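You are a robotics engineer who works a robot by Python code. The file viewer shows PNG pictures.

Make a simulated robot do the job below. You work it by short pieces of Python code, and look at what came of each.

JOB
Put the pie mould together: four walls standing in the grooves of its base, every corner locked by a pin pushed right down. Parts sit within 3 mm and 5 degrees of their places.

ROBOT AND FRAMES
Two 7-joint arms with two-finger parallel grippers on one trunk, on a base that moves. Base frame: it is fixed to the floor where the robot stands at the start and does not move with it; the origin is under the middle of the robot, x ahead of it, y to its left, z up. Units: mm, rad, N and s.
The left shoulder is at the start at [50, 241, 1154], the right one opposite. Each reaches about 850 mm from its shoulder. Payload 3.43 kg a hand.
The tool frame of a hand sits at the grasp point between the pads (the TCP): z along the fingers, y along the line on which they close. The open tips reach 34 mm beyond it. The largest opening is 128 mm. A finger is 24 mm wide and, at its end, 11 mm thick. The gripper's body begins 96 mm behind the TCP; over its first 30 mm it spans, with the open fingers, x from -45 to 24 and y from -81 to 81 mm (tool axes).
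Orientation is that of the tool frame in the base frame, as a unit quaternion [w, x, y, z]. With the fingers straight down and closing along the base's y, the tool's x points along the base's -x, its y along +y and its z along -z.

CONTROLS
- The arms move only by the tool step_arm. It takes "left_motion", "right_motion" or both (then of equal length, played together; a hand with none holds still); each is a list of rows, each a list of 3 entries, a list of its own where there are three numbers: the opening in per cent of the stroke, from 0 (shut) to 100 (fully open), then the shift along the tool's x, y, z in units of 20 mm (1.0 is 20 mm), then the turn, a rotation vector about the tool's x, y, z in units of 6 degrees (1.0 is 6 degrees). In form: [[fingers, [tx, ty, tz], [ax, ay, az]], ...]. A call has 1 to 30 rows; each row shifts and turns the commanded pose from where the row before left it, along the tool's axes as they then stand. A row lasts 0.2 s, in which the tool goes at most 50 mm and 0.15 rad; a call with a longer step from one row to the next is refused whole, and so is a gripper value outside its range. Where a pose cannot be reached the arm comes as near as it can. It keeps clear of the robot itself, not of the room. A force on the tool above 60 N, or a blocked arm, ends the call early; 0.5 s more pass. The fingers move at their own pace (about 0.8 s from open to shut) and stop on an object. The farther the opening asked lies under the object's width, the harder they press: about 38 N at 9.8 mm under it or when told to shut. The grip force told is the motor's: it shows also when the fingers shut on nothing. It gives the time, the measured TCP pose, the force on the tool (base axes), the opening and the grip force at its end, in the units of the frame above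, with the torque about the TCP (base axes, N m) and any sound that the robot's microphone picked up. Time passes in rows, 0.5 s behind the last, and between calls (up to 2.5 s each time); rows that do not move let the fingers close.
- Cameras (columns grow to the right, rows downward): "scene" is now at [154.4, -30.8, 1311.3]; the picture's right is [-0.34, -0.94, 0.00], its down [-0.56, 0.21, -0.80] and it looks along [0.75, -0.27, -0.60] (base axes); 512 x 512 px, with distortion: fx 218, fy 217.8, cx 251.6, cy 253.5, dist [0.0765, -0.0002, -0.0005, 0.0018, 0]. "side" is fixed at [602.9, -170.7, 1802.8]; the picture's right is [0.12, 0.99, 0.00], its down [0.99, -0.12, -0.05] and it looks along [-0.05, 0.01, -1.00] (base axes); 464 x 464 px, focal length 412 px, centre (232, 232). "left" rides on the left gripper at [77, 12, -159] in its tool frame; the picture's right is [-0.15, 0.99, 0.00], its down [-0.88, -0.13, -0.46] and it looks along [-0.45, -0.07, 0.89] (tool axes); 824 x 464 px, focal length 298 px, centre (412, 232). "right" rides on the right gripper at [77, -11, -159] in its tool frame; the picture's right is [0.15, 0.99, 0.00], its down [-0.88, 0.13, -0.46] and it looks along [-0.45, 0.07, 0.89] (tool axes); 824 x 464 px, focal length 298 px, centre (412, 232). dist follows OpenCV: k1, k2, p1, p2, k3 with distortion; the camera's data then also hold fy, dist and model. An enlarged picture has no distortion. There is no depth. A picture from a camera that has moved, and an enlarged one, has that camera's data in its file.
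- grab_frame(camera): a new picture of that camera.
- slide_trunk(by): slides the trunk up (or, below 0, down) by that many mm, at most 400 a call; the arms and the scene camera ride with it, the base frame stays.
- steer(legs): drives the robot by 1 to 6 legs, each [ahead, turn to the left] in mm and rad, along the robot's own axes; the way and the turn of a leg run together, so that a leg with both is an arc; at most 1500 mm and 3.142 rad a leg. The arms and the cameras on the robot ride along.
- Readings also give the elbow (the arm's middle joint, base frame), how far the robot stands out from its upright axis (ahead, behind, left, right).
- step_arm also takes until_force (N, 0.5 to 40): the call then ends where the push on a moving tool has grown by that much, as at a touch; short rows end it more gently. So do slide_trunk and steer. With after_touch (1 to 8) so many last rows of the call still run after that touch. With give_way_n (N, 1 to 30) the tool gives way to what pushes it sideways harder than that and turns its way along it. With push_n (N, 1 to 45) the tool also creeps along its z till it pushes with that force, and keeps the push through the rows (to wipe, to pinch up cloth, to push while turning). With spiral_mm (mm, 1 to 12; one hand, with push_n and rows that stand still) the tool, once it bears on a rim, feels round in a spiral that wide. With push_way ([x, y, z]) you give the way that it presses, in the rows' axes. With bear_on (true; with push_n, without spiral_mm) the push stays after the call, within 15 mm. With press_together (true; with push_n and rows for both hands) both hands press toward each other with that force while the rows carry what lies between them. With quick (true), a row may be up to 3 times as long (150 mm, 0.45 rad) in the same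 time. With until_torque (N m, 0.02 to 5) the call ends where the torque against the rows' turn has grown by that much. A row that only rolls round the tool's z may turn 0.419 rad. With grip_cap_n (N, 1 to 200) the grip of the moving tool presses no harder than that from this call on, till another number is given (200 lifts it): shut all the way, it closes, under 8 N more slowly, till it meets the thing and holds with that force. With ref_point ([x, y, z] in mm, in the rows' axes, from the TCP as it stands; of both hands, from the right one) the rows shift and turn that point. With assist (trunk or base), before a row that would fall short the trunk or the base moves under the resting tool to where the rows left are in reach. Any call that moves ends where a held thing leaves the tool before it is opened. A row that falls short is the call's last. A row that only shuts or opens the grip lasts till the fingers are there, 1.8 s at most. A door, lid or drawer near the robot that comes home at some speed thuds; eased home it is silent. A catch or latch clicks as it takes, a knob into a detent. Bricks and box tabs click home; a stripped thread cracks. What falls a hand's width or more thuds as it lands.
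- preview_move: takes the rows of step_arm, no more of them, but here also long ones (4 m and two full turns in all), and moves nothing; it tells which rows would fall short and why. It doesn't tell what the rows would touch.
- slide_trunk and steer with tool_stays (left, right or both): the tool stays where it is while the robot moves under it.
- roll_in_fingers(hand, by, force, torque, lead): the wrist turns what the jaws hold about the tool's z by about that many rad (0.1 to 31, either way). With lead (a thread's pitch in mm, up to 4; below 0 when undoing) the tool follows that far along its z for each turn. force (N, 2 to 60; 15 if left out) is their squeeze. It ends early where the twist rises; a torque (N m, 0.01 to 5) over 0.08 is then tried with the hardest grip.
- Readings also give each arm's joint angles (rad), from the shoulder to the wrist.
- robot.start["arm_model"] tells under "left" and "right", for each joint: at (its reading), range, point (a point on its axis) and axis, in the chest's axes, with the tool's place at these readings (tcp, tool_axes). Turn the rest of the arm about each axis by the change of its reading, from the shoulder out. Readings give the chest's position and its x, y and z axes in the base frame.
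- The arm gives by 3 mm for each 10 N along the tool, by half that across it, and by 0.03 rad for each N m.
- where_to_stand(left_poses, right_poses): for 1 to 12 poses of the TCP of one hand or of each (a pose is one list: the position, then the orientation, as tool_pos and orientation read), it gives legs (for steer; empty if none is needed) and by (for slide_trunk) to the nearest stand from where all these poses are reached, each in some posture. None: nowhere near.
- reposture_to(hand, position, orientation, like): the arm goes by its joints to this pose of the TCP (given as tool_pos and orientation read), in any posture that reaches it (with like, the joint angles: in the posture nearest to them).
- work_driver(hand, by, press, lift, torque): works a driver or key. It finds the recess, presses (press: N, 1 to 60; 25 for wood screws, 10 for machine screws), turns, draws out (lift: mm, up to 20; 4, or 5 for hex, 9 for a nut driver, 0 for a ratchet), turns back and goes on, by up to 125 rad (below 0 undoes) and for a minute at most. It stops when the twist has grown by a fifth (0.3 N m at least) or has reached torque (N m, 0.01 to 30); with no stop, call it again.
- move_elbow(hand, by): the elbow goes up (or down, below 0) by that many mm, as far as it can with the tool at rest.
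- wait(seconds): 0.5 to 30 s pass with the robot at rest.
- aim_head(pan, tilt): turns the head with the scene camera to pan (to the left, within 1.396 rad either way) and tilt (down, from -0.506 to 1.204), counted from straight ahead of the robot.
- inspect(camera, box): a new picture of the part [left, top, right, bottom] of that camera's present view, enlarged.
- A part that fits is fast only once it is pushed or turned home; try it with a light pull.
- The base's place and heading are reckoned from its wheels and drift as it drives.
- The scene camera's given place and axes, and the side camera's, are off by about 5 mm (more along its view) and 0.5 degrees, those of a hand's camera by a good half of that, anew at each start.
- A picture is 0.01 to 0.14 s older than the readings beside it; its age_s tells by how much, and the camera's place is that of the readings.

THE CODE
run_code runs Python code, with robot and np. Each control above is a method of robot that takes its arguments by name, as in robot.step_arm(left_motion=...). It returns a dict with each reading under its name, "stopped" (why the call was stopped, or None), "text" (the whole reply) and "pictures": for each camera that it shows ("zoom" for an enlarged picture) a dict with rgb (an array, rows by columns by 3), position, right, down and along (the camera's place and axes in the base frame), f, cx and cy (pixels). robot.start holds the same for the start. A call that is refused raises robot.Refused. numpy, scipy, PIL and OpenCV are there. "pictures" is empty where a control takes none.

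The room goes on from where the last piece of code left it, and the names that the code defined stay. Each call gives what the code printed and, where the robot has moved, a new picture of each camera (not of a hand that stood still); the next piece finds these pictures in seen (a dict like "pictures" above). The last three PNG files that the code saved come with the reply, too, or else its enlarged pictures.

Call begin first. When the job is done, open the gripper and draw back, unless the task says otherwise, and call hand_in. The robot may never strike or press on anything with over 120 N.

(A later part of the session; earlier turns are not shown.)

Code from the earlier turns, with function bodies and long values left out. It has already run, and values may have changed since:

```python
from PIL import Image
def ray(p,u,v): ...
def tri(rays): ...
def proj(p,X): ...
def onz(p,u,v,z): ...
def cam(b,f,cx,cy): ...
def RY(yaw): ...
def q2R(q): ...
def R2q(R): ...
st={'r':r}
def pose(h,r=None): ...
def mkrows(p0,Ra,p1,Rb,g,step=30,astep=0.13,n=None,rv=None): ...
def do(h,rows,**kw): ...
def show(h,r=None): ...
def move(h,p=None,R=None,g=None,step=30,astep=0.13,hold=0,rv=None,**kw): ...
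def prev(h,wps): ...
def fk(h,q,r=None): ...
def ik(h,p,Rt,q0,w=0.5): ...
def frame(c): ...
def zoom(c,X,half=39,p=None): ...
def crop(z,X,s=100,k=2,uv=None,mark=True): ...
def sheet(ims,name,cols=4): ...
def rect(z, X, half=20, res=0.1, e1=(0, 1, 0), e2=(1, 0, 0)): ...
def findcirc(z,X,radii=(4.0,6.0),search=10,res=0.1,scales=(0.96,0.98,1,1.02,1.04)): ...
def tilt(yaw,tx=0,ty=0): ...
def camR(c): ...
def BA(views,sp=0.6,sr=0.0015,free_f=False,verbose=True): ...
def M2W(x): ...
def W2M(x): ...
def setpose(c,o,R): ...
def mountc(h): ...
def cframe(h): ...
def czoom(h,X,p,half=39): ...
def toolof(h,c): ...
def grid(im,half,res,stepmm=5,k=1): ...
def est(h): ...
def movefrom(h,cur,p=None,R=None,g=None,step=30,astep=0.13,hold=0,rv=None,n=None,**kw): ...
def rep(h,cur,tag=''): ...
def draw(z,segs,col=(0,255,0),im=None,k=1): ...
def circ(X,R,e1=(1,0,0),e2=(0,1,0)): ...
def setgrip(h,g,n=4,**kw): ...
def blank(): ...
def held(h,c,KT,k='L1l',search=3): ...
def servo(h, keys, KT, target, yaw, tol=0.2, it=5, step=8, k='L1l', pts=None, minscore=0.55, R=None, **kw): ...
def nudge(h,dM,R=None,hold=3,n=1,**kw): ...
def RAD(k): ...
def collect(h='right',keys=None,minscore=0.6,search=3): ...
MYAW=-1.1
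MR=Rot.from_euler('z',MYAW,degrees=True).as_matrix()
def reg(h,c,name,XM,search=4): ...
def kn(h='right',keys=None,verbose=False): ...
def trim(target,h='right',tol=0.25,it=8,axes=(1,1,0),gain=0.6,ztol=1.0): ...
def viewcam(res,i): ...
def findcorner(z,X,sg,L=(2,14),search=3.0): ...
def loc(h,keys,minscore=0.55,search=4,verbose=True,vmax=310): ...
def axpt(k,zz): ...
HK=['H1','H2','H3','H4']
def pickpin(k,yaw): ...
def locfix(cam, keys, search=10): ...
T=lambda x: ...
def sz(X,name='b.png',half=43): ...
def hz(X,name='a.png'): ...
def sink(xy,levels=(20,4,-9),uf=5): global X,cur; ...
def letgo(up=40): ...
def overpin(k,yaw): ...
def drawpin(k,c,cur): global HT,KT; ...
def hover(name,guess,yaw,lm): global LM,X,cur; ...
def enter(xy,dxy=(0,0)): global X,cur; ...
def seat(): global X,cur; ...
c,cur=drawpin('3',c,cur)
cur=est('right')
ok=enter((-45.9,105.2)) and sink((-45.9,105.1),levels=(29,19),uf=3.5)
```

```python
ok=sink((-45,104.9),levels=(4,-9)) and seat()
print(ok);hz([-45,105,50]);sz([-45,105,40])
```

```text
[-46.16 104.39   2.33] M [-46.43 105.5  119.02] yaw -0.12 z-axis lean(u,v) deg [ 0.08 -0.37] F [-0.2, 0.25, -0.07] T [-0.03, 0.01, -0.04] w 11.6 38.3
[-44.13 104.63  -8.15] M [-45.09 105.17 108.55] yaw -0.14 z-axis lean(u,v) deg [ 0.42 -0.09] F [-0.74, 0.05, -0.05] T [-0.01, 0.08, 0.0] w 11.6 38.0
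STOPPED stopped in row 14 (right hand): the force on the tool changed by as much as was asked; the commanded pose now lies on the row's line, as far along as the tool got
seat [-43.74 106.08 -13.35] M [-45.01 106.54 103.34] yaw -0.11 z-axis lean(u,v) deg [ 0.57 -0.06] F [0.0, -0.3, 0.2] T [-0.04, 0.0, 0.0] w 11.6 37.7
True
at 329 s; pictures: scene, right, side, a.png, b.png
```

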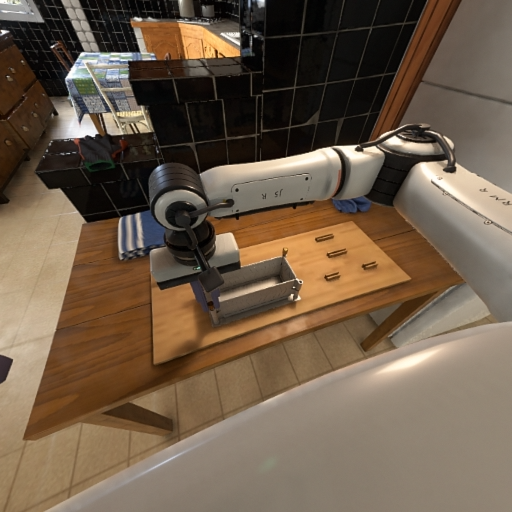

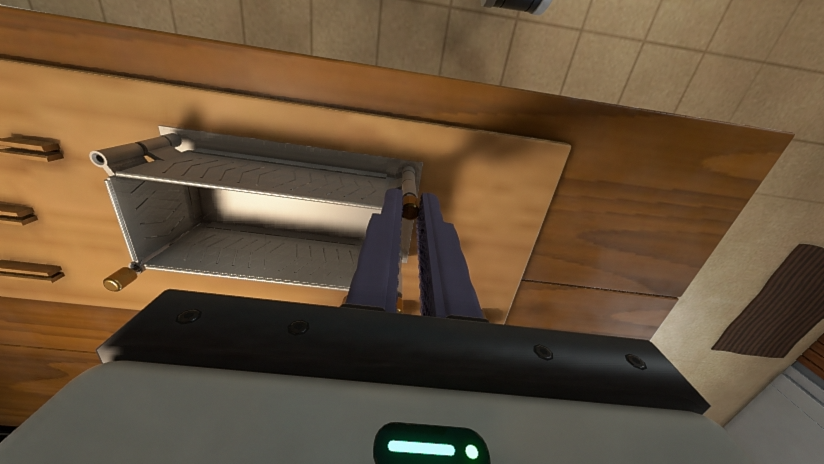

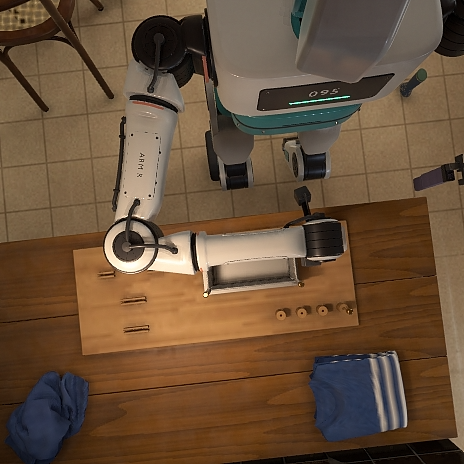

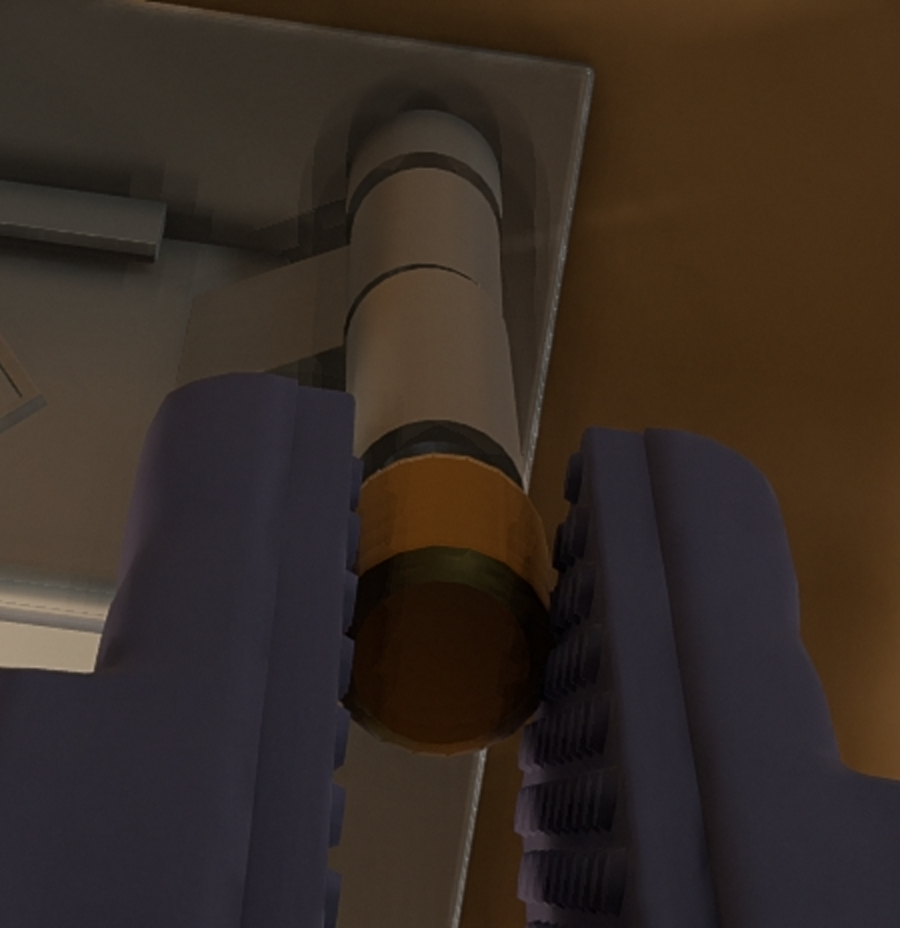

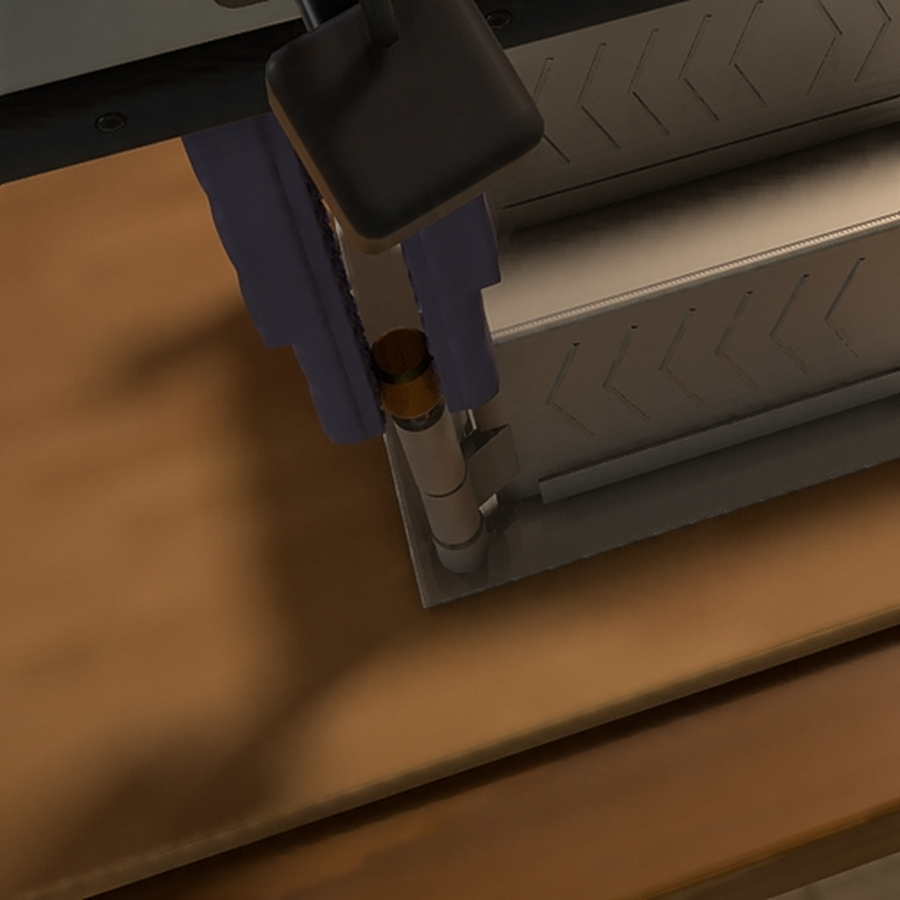

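```python
letgo(50)
pv_=prev('right',[(M2W([120,210,138]),-52+MYAW),(M2W([120,210,102]),-52+MYAW),(M2W([120,210,148]),-52+MYAW),(M2W([90,190,205]),-52+MYAW)]);print(pv_)
if 'short' not in pv_:
    z=overpin('4',-52);Image.fromarray(z['rgb']).save('a.png')
```

```text
every row is in reach
 loc  {'H1': 0.94, 'H2': 0.72, 'H4': 0.74} d [ 0.58  0.16 -0.12] [ 0.01 -0.02  0.03] res/sig [ 0.1 -0.1  0.1  0.1 -0.1 -0. ]
 M [120.32 211.22 135.71] yaw -51.93 z-axis lean(u,v) deg [ 0.07 -0.21] F [0.82, 0.04, 0.15] T [0.02, -0.01, 0.0] w 28.5 0.2
[1.597, -0.23, -1.517, 0.684, -1.595, 1.623, -1.299]
head [117.54 207.78  79.11] 0.9059059023857117 best yaw -45.774019039162425
at 335 s; pictures: scene, right, side, a.png
```

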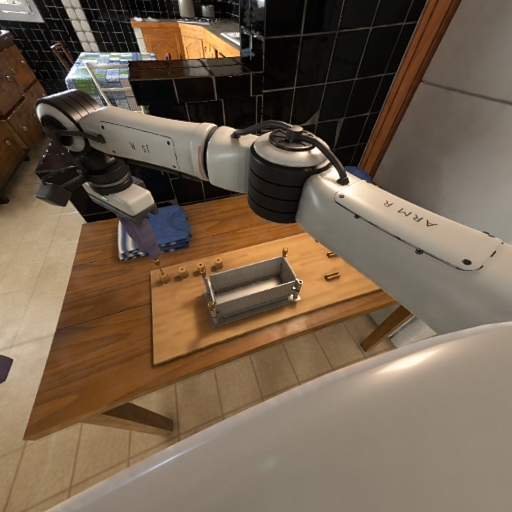

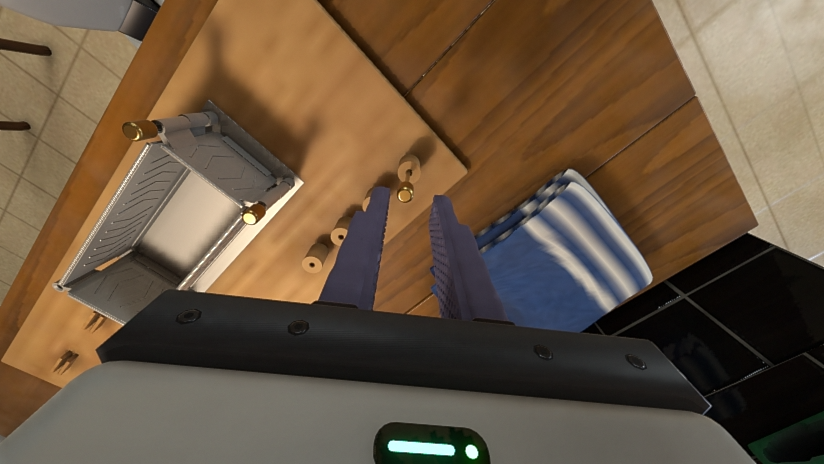

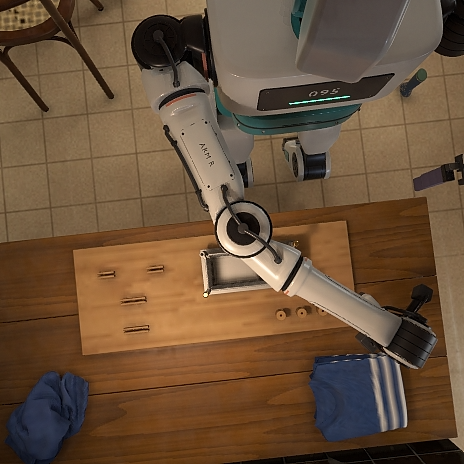

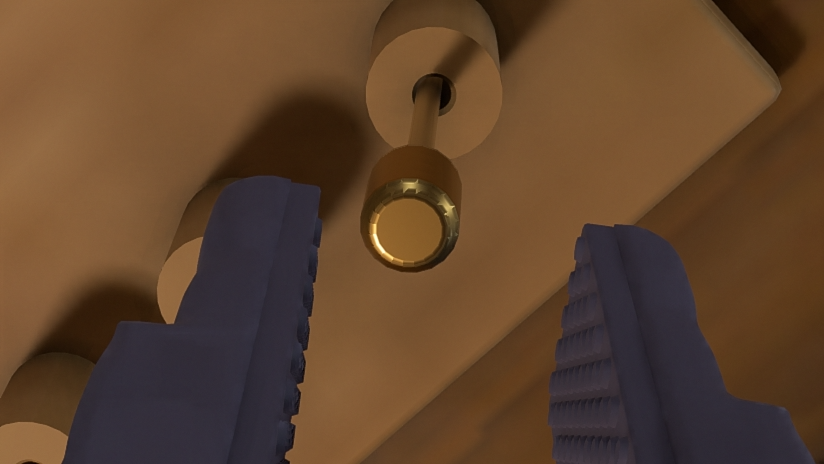

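```python
c,cur=pickpin('4',-47)
c,cur=drawpin('4',c,cur)
```

```text
M [120.57 210.7  103.69] yaw -47.19 z-axis lean(u,v) deg [ 0.11 -0.15] F [-0.02, -0.13, -0.37] T [-0.01, 0.0, -0.01] w 28.5 0.1
 M [120.21 209.76 102.73] yaw -47.19 z-axis lean(u,v) deg [ 0.13 -0.16] F [-0.34, -0.03, -0.18] T [0.0, -0.01, 0.01] w 28.5 0.0
 loc  {'H1': 0.93, 'H2': 0.95, 'H3': 0.76, 'H4': 0.76} d [ 0.76  0.31 -0.19] [ 0.   -0.02  0.13] res/sig [ 0.2  0.2  0.5  0.1 -0.3  0.3 -0.2 -0.5]
 M [120.12 209.84 102.68] yaw -47.19 z-axis lean(u,v) deg [ 0.18 -0.16] F [-0.01, 0.03, -0.05] T [-0.03, -0.03, 0.01] w 11.1 38.3
head/tip in tool (nominal) [ 0.42  0.02 23.58] [  0.81  -0.01 117.08]
right t 342.2 p [772.2  74.3 957.4] yaw/ty/tx [-48.41  -0.16  -0.2 ] F [-0.3, -0.4, -0.8] T [0.03, 0.0, 0.0] w 11.4 gf 37.9
 loc  {'H1': 0.94, 'H2': 0.95, 'H3': 0.93, 'H4': 0.89} d [ 0.54  0.09 -0.32] [ 0.01 -0.02  0.13] res/sig [ 0.4  0.1  0.2 -0.  -0.2  0.5 -0.3 -0.5]
 M [121.03 210.25 149.07] yaw -47.17 z-axis lean(u,v) deg [ 0.17 -0.19] F [0.1, -0.05, 0.1] T [0.03, 0.0, 0.0] w 11.4 37.9
at 342 s; pictures: scene, right, side, a.png
```

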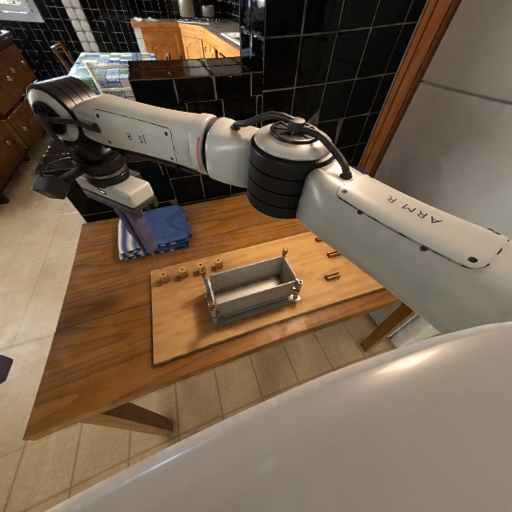

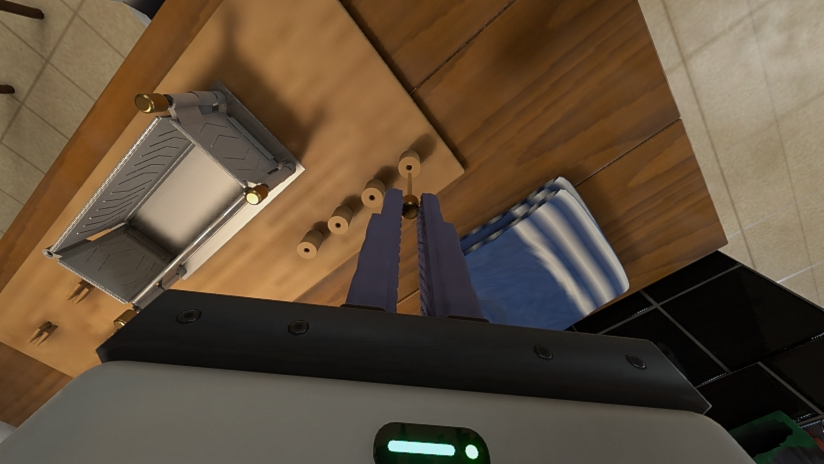

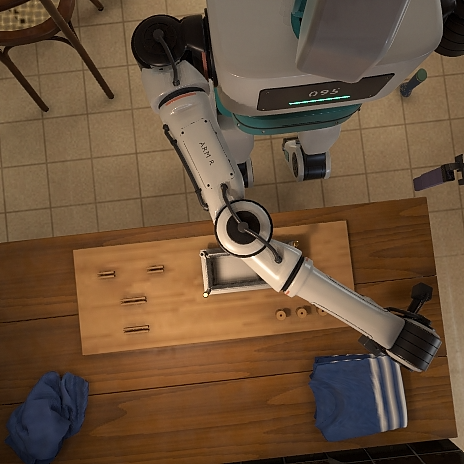

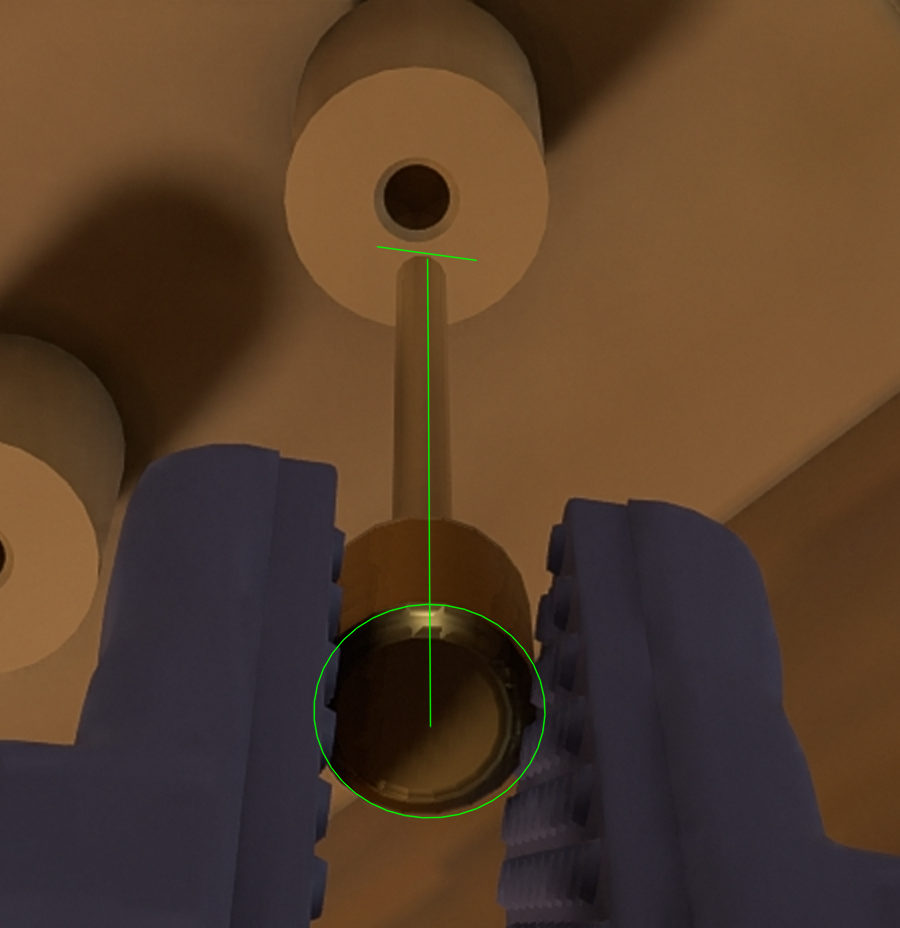

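```python
KT=np.array([0.6,-0.4,117.1])
movefrom('right',cur,M2W([110,170,205]),None,step=18)
cur=est('right');movefrom('right',cur,M2W([90,10,215]),-25+MYAW,step=22,astep=0.11)
hover('Rn',[-44.8,-107.3,58.0],0,['Cnr','H1','H2','H3','H4'])
```

```text
loc  {'Cnr': 1.21, 'H1': 0.84, 'H2': 0.85, 'H3': 0.87, 'H4': 0.82} d [-0.44  0.77  0.45] [-0.07  0.    0.04] res/sig [ 0.2 -0.8 -0.2  0.6  0.2  0.4  0.8  0.4 -0.8 -1.1]
[ -46.38 -106.1    73.71] M [ -44.87 -105.9   190.81] yaw 0.10 z-axis lean(u,v) deg [-0.44  0.1 ] F [-0.46, -0.38, -0.36] T [0.01, -0.01, 0.01] w 11.4 37.5
 reg Rn [ -44.5  -108.31   58.  ] 0.8 0.98
 trim [ -44.55 -107.97   63.67] M [ -43.13 -107.71  180.76] yaw 0.06 z-axis lean(u,v) deg [-0.4   0.07] F [0.13, 0.04, -0.22] T [-0.01, -0.01, 0.0] w 11.4 38.0
at 350 s; pictures: scene, right, side, a.png, b.png
```

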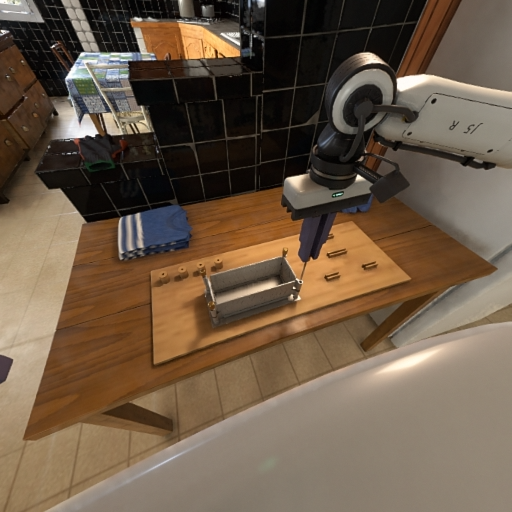

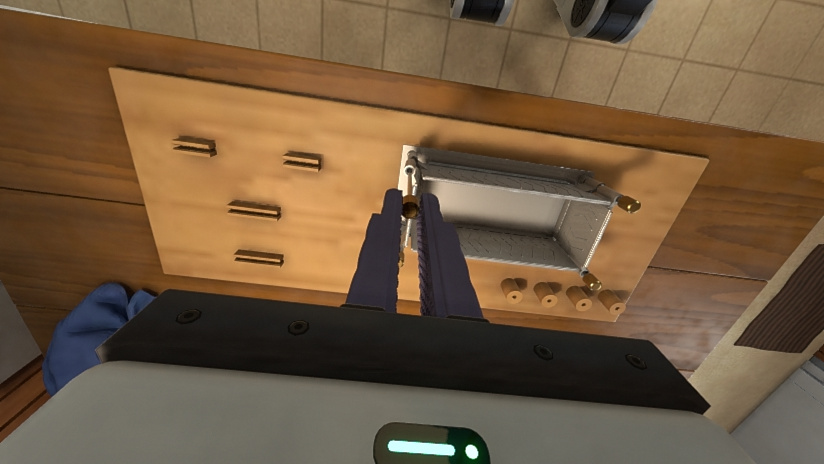

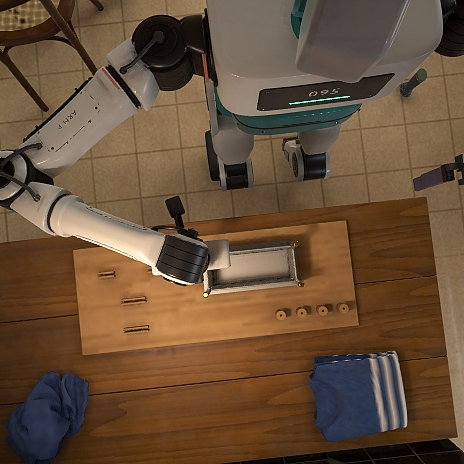

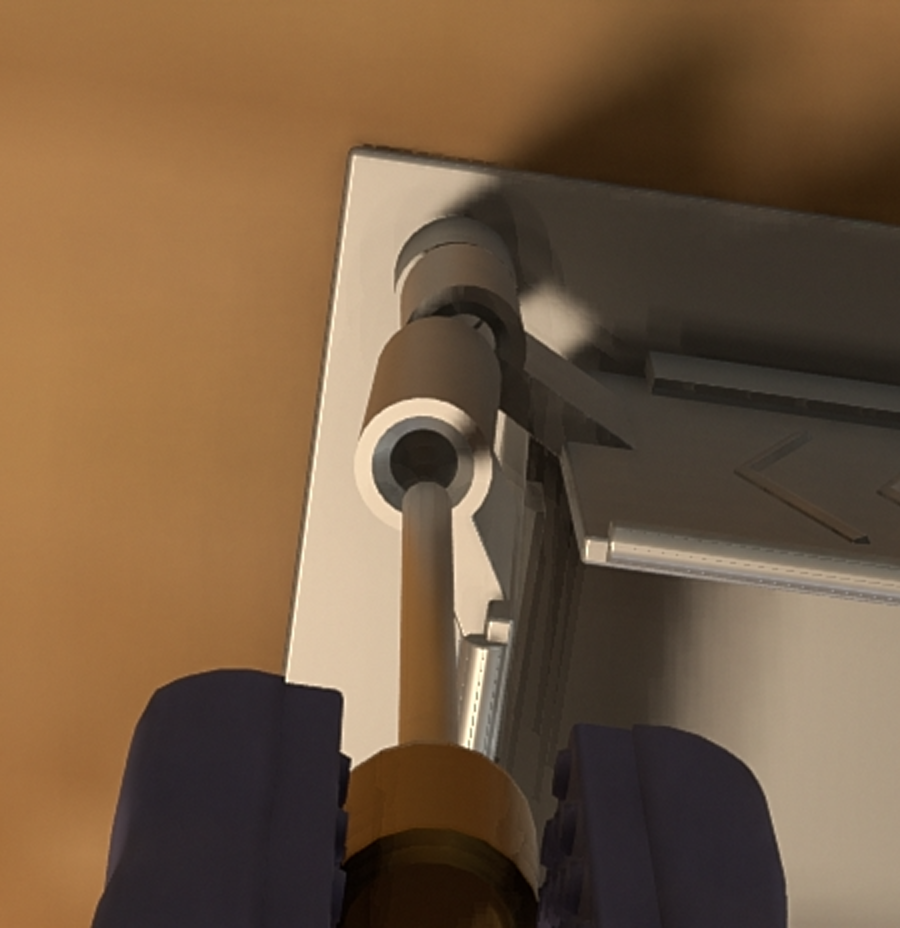

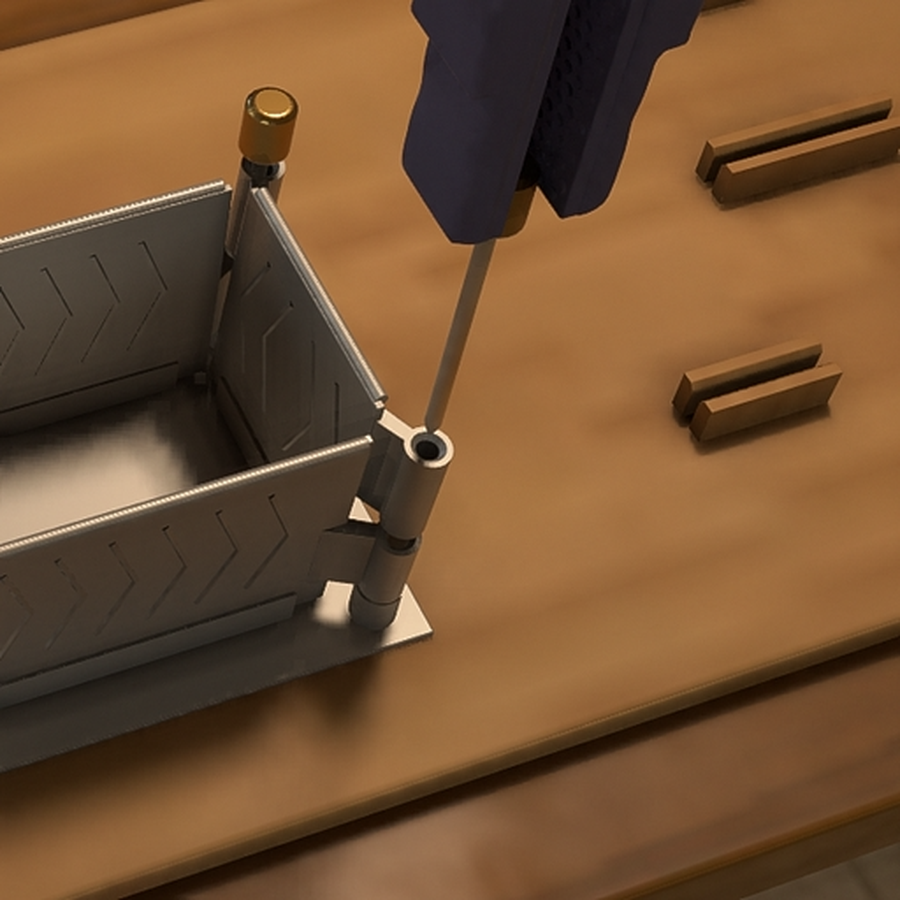

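```python
ok=enter((-45.6,-104.9)) and sink((-45.7,-104.8),levels=(29,19),uf=3.5)
if ok: ok=sink((-45.2,-104.9),levels=(4,-9)) and seat()
print(ok);hz([-45,-105,50]);sz([-45,-105,40])
```

```text
[ -43.73 -107.89   45.7 ] M [ -42.21 -107.89  162.79] yaw 0.09 z-axis lean(u,v) deg [-0.45  0.19] F [-0.47, 0.07, -0.62] T [-0.01, 0.03, 0.04] w 11.4 37.6
 trim [ -46.4  -105.29   42.47] M [ -44.91 -105.25  159.56] yaw 0.05 z-axis lean(u,v) deg [-0.44  0.17] F [0.14, 0.1, -0.4] T [-0.01, -0.02, -0.03] w 11.4 38.3
 trim [ -46.45 -105.46   42.49] M [ -44.94 -105.41  159.59] yaw 0.05 z-axis lean(u,v) deg [-0.45  0.17] F [-0.06, 0.05, -0.32] T [-0.01, -0.03, 0.01] w 11.4 38.0
 trim [ -45.31 -105.93   41.6 ] M [ -43.77 -105.9   158.69] yaw 0.07 z-axis lean(u,v) deg [-0.46  0.18] F [0.12, 0.05, -0.07] T [-0.04, -0.02, 0.03] w 11.4 38.1
 trim [ -45.19 -105.93   41.82] M [ -43.68 -105.91  158.91] yaw 0.07 z-axis lean(u,v) deg [-0.44  0.19] F [0.26, -0.14, -0.4] T [-0.04, -0.02, 0.01] w 11.4 38.3
[ -44.64 -104.71   28.3 ] M [ -43.16 -104.69  145.4 ] yaw 0.03 z-axis lean(u,v) deg [-0.43  0.18] F [-0.13, -0.16, -0.43] T [0.04, 0.02, 0.02] w 11.4 37.9
[ -45.77 -105.54   19.79] M [ -44.24 -105.51  136.88] yaw 0.06 z-axis lean(u,v) deg [-0.45  0.18] F [0.31, -0.06, -0.31] T [-0.01, -0.01, -0.03] w 11.4 37.8
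[ -45.73 -103.94    3.88] M [ -44.34 -103.73  120.97] yaw 0.03 z-axis lean(u,v) deg [-0.39  0.09] F [0.11, 0.09, -0.36] T [0.02, -0.01, -0.02] w 11.4 38.0
[ -45.68 -104.77   -9.62] M [ -44.2  -104.77  107.47] yaw -0.04 z-axis lean(u,v) deg [-0.43  0.19] F [-0.07, -0.17, -0.34] T [0.0, -0.04, 0.0] w 11.4 37.9
STOPPED stopped in row 11 (right hand): the force on the tool changed by as much as was asked; the commanded pose now lies on the row's line, as far along as the tool got
seat [ -45.48 -105.05  -11.01] M [ -44.06 -105.05  106.08] yaw 0.03 z-axis lean(u,v) deg [-0.4  0.2] F [-0.6, 0.0, 1.1] T [-0.04, -0.03, 0.0] w 11.4 37.9
False
at 368 s; pictures: scene, right, side, a.png, b.png
```

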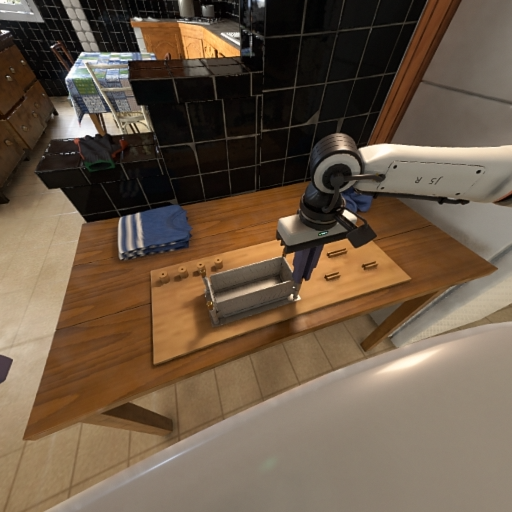

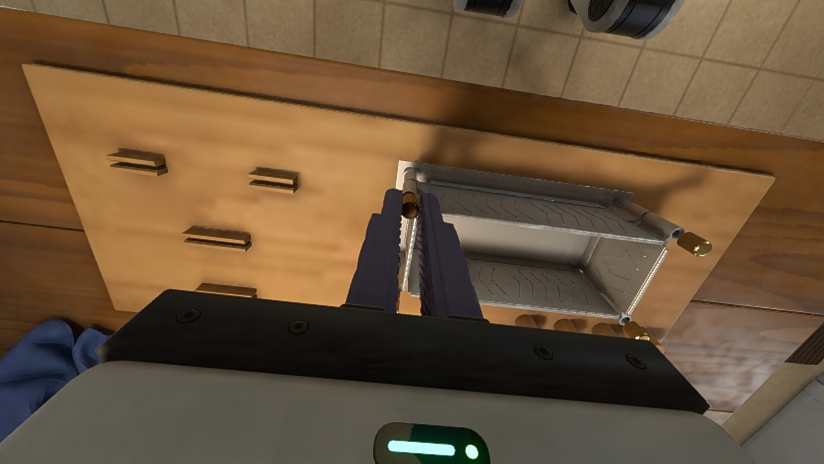

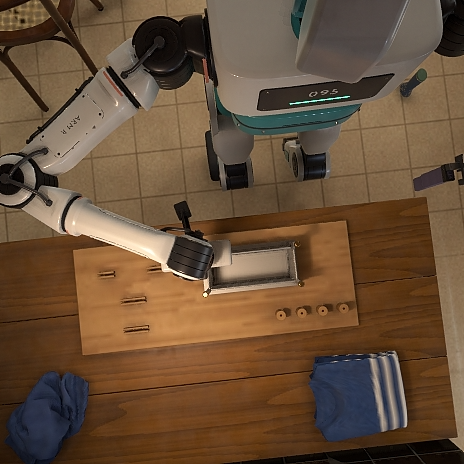

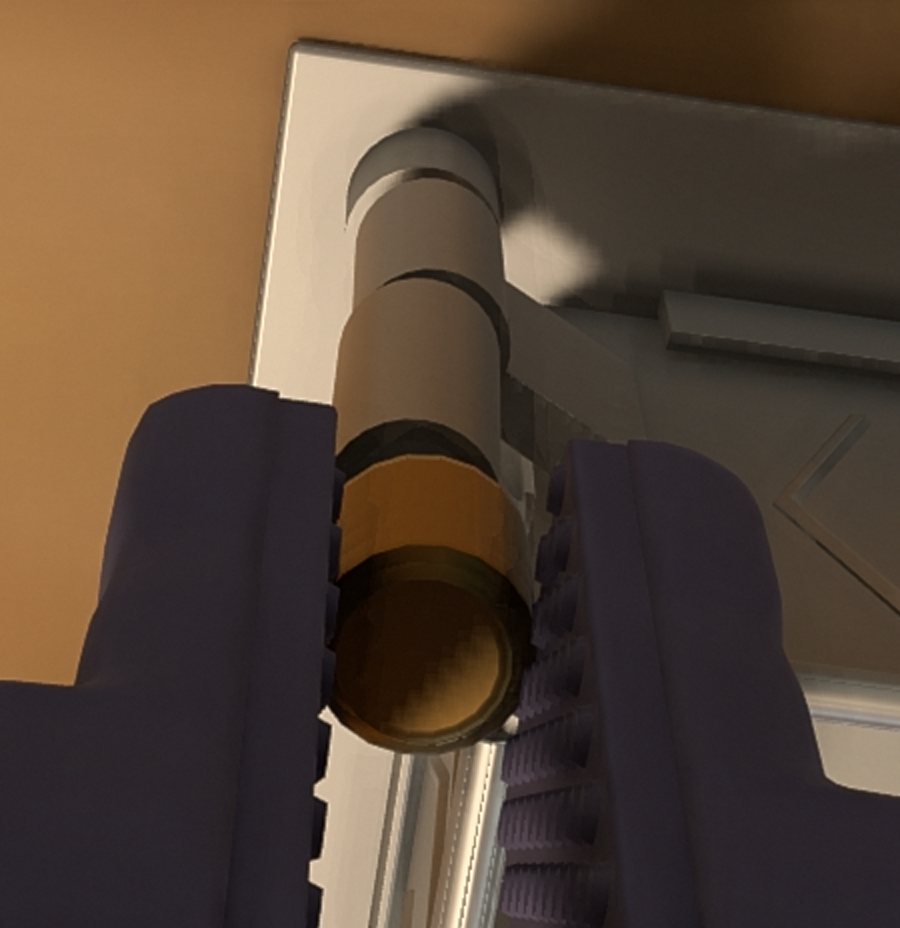

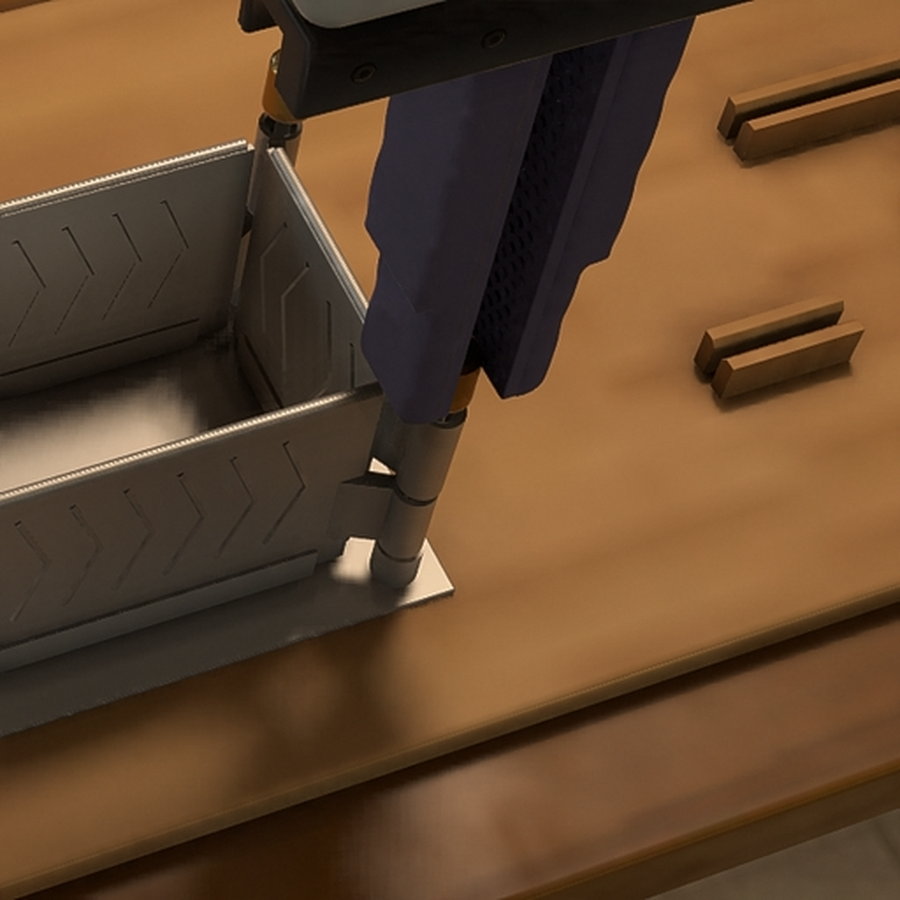

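```python
letgo(60)
setgrip('right',100,3)
HEADS={'Qnr':[-45,-106.5,81.1],'Qnl':[-45,106.5,81.1],'Qfr':[45,-106.5,81.1],'Qfl':[45,106.5,81.1]}
RAYS={k:[] for k in HEADS};vs=[]
def survey(lm):
    c=loc('right',lm);rep('right',toolof('right',c))
    for k,Xm in HEADS.items():
        X=M2W(Xm);u,v=proj(c,X)
        if not(10<u<814 and 10<v<300):continue
        z=czoom('right',X,c);Y,s,sc,vis=findcirc(z,X,(4.45,),5,scales=(0.98,1,1.02));print('   ',k,W2M(Y),round(s,2))
        vs.append(vis)
        if s>0.6:d=Y-c['position'];RAYS[k].append((c['position'],d/np.linalg.norm(d)))
for Xm,y,lm in [([40,-60,190],0,['Cnr']+HK),([50,70,200],0,['Cnl']+HK),([-20,60,200],-180,['Cfl']+HK),([-20,-70,200],-180,['Cfr']+HK)]:
    if y==-180 and Xm[1]>0: move('right',M2W([15,60,200]),-90+MYAW)
    move('right',M2W(Xm),y+MYAW,hold=2);survey(lm)
for k in RAYS:
    if len(RAYS[k])>1:Xw,e=tri(RAYS[k]);print(k,W2M(Xw),np.round(e,2))
sheet(vs,'a.png',4)
```

```text
loc  {'H1': 0.6, 'H3': 0.72, 'H4': 0.81} d [-0.68  0.83 -0.39] [-0.06  0.05  0.13] res/sig [ 0.1  0.3  0.7  0.2 -0.6 -0.7]
 M [ 40.68 -60.32 191.8 ] yaw 0.16 z-axis lean(u,v) deg [0.27 0.04] F [0.7, 0.34, 0.18] T [-0.03, 0.0, -0.01] w 127.8 0.2
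    Qnr [ -44.28 -105.45   81.1 ] 0.92
    Qnl [-44.4  107.95  81.1 ] 0.74
    Qfr [  44.59 -108.57   81.1 ] 0.99
    Qfl [ 45.02 106.89  81.1 ] 0.78
 loc BAD {'Cnl': 0.59, 'H1': 0.88, 'H2': 0.87, 'H3': 0.87} d [-0.01 -0.22  0.4 ] [ 0.1  -0.16  0.53] res/sig [-8.1 -2.8  2.5 -3.9  1.5  0.4  0.   5. ]
 M [ 49.22  70.92 197.13] yaw 0.53 z-axis lean(u,v) deg [ 0.29 -0.  ] F [0.27, 0.38, 0.29] T [0.0, -0.06, -0.01] w 127.8 0.0
    Qnr [ -42.66 -105.95   81.1 ] 0.89
    Qnl [-44.24 107.25  81.1 ] 0.84
    Qfr [  46.14 -108.53   81.1 ] 0.98
    Qfl [ 45.31 106.68  81.1 ] 0.85
 loc  {'H1': 0.81} d [0.61 0.51 0.09] [ 0.03 -0.04  0.02] res/sig [-0.1 -0.1]
 M [-19.58  60.73 200.43] yaw 179.90 z-axis lean(u,v) deg [ 0.27 -0.09] F [-0.06, 0.33, -0.18] T [0.01, 0.02, 0.02] w 127.8 0.0
    Qnr [ -44.39 -105.21   81.1 ] 0.84
    Qnl [-43.79 108.9   81.1 ] 0.79
    Qfr [  45.15 -108.18   81.1 ] 0.92
    Qfl [ 45.48 107.75  81.1 ] 0.84
 loc  {'Cfr': 0.94} d [ 1.05  0.51 -0.08] [ 0.04 -0.07  0.03] res/sig [-0.1 -0.4]
 M [-21.34 -69.08 199.94] yaw -179.82 z-axis lean(u,v) deg [ 0.24 -0.06] F [0.18, -0.78, -0.06] T [0.01, -0.02, -0.04] w 127.8 0.1
    Qnr [ -44.58 -105.48   81.1 ] 0.82
    Qnl [-44.08 109.03  81.1 ] 0.83
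    Qfr [  45.13 -108.65   81.1 ] 0.97
    Qfl [ 45.23 107.9   81.1 ] 0.93
Qnr [ -43.74 -105.09   82.29] [0.55 1.16 0.62 0.42]
Qnl [-44.13 108.31  80.97] [0.36 1.04 0.67 0.7 ]
Qfr [  45.28 -108.58   80.81] [0.58 0.9  0.24 0.2 ]
Qfl [ 45.29 107.33  81.04] [0.38 0.63 0.47 0.53]
at 384 s; pictures: scene, right, side, a.png
```

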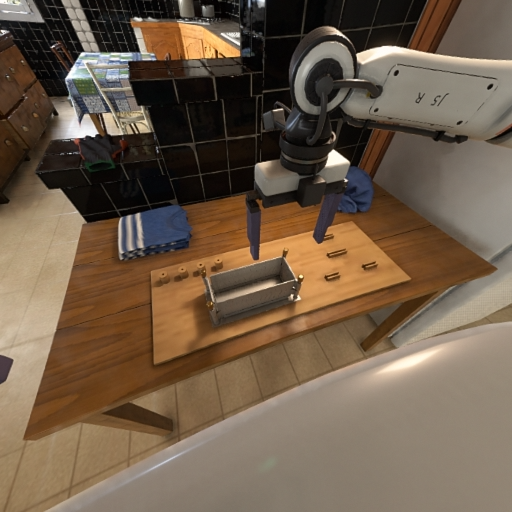

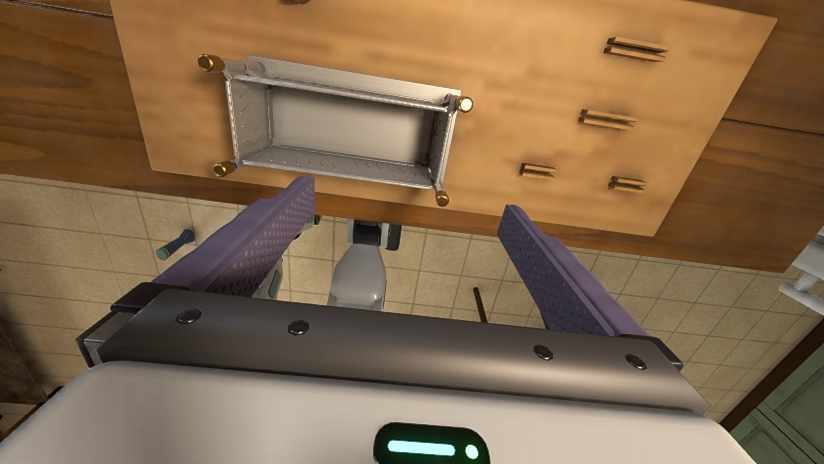

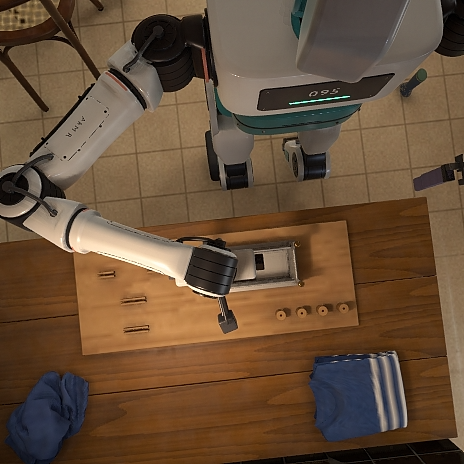

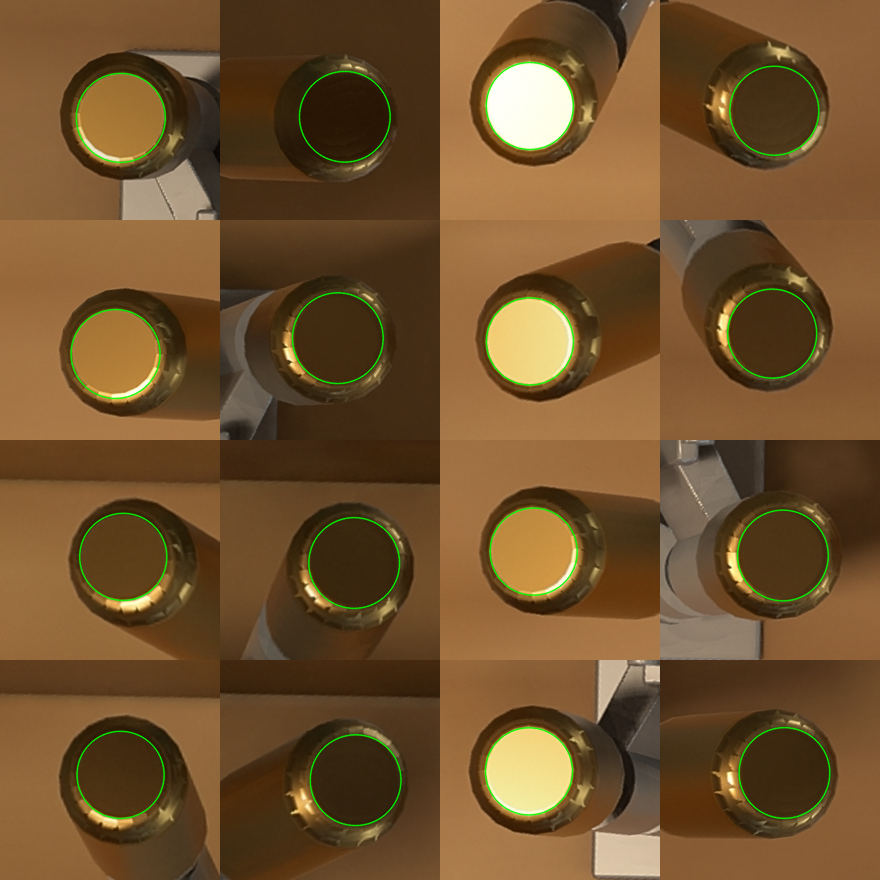

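```python
for k in RAYS:
    Xw,e=tri([RAYS[k][i] for i in(0,2,3)]);print(k,W2M(Xw),np.round(e,2))
move('right',M2W([35,0,190]),-180+MYAW,hold=2)
def state(lm=HK+['Cfl','Cfr']):
    c=loc('right',lm);rep('right',toolof('right',c));st['c']=c;out={}
    for k,Xm in HEADS.items():
        X=M2W(Xm);z=czoom('right',X,c);Y,s,sc,vis=findcirc(z,X,(4.45,),5,scales=(0.98,1,1.02));out[k]=W2M(Y);print('   ',k,W2M(Y),round(s,2))
    return out
a0=state()
c=st['c'];ims=[]
for Xm in ([0,-99,62],[0,99,62],[39,0,62],[-39,0,62]):
    z=czoom('right',M2W(Xm),c);ims.append(grid(rect(z,M2W(np.array(Xm)*[37/39,97/99,1]),10,0.04,MR[:,1],MR[:,0]),10,0.04,1*2))
sheet(ims,'a.png',2)
st['r']=robot.wait(seconds=30)
a1=state()
```

```text
Qnr [ -44.44 -105.42   81.01] [0.16 0.13 0.18]
Qnl [-44.35 109.16  79.94] [0.38 0.17 0.49]
Qfr [  45.05 -108.82   79.96] [0.14 0.09 0.05]
Qfl [ 45.33 107.9   80.27] [0.38 0.12 0.44]
 loc  {'H1': 0.91, 'H2': 0.85, 'H3': 0.84, 'H4': 0.82, 'Cfl': 1.82, 'Cfr': 1.24} d [-0.54  1.23  0.6 ] [-0.03  0.03  0.12] res/sig [-0.4 -0.  -0.4 -0.  -0.5 -0.1  0.7  0.1 -0.1  0.2  0.7  0.2]
 M [ 36.81   1.01 188.63] yaw -179.70 z-axis lean(u,v) deg [ 0.05 -0.22] F [1.07, 0.8, -0.29] T [0.01, -0.03, 0.04] w 127.8 0.1
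    Qnr [ -44.02 -105.     81.1 ] 0.8
    Qnl [-44.69 106.38  81.1 ] 0.43
    Qfr [  45.43 -108.03   81.1 ] 0.85
    Qfl [ 45.35 107.32  81.1 ] 0.83
 loc  {'H1': 0.93, 'H2': 0.88, 'H3': 0.86, 'H4': 0.83, 'Cfl': 1.9, 'Cfr': 1.25} d [-0.23  0.52  0.16] [-0.02 -0.02  0.11] res/sig [-0.1  0.4 -0.2  0.1 -0.9  0.1  0.5 -0.2  0.6 -0.5  0.5 -0.4]
 M [ 37.25   0.77 188.81] yaw -179.71 z-axis lean(u,v) deg [-0.4   0.06] F [0.07, -0.01, 0.04] T [0.01, 0.03, -0.02] w 127.8 0.0
    Qnr [ -44.05 -105.19   81.1 ] 0.81
    Qnl [-44.7  106.62  81.1 ] 0.39
    Qfr [  45.59 -108.1    81.1 ] 0.85
    Qfl [ 45.51 107.39  81.1 ] 0.83
at 416 s; pictures: scene, right, side, a.png
```

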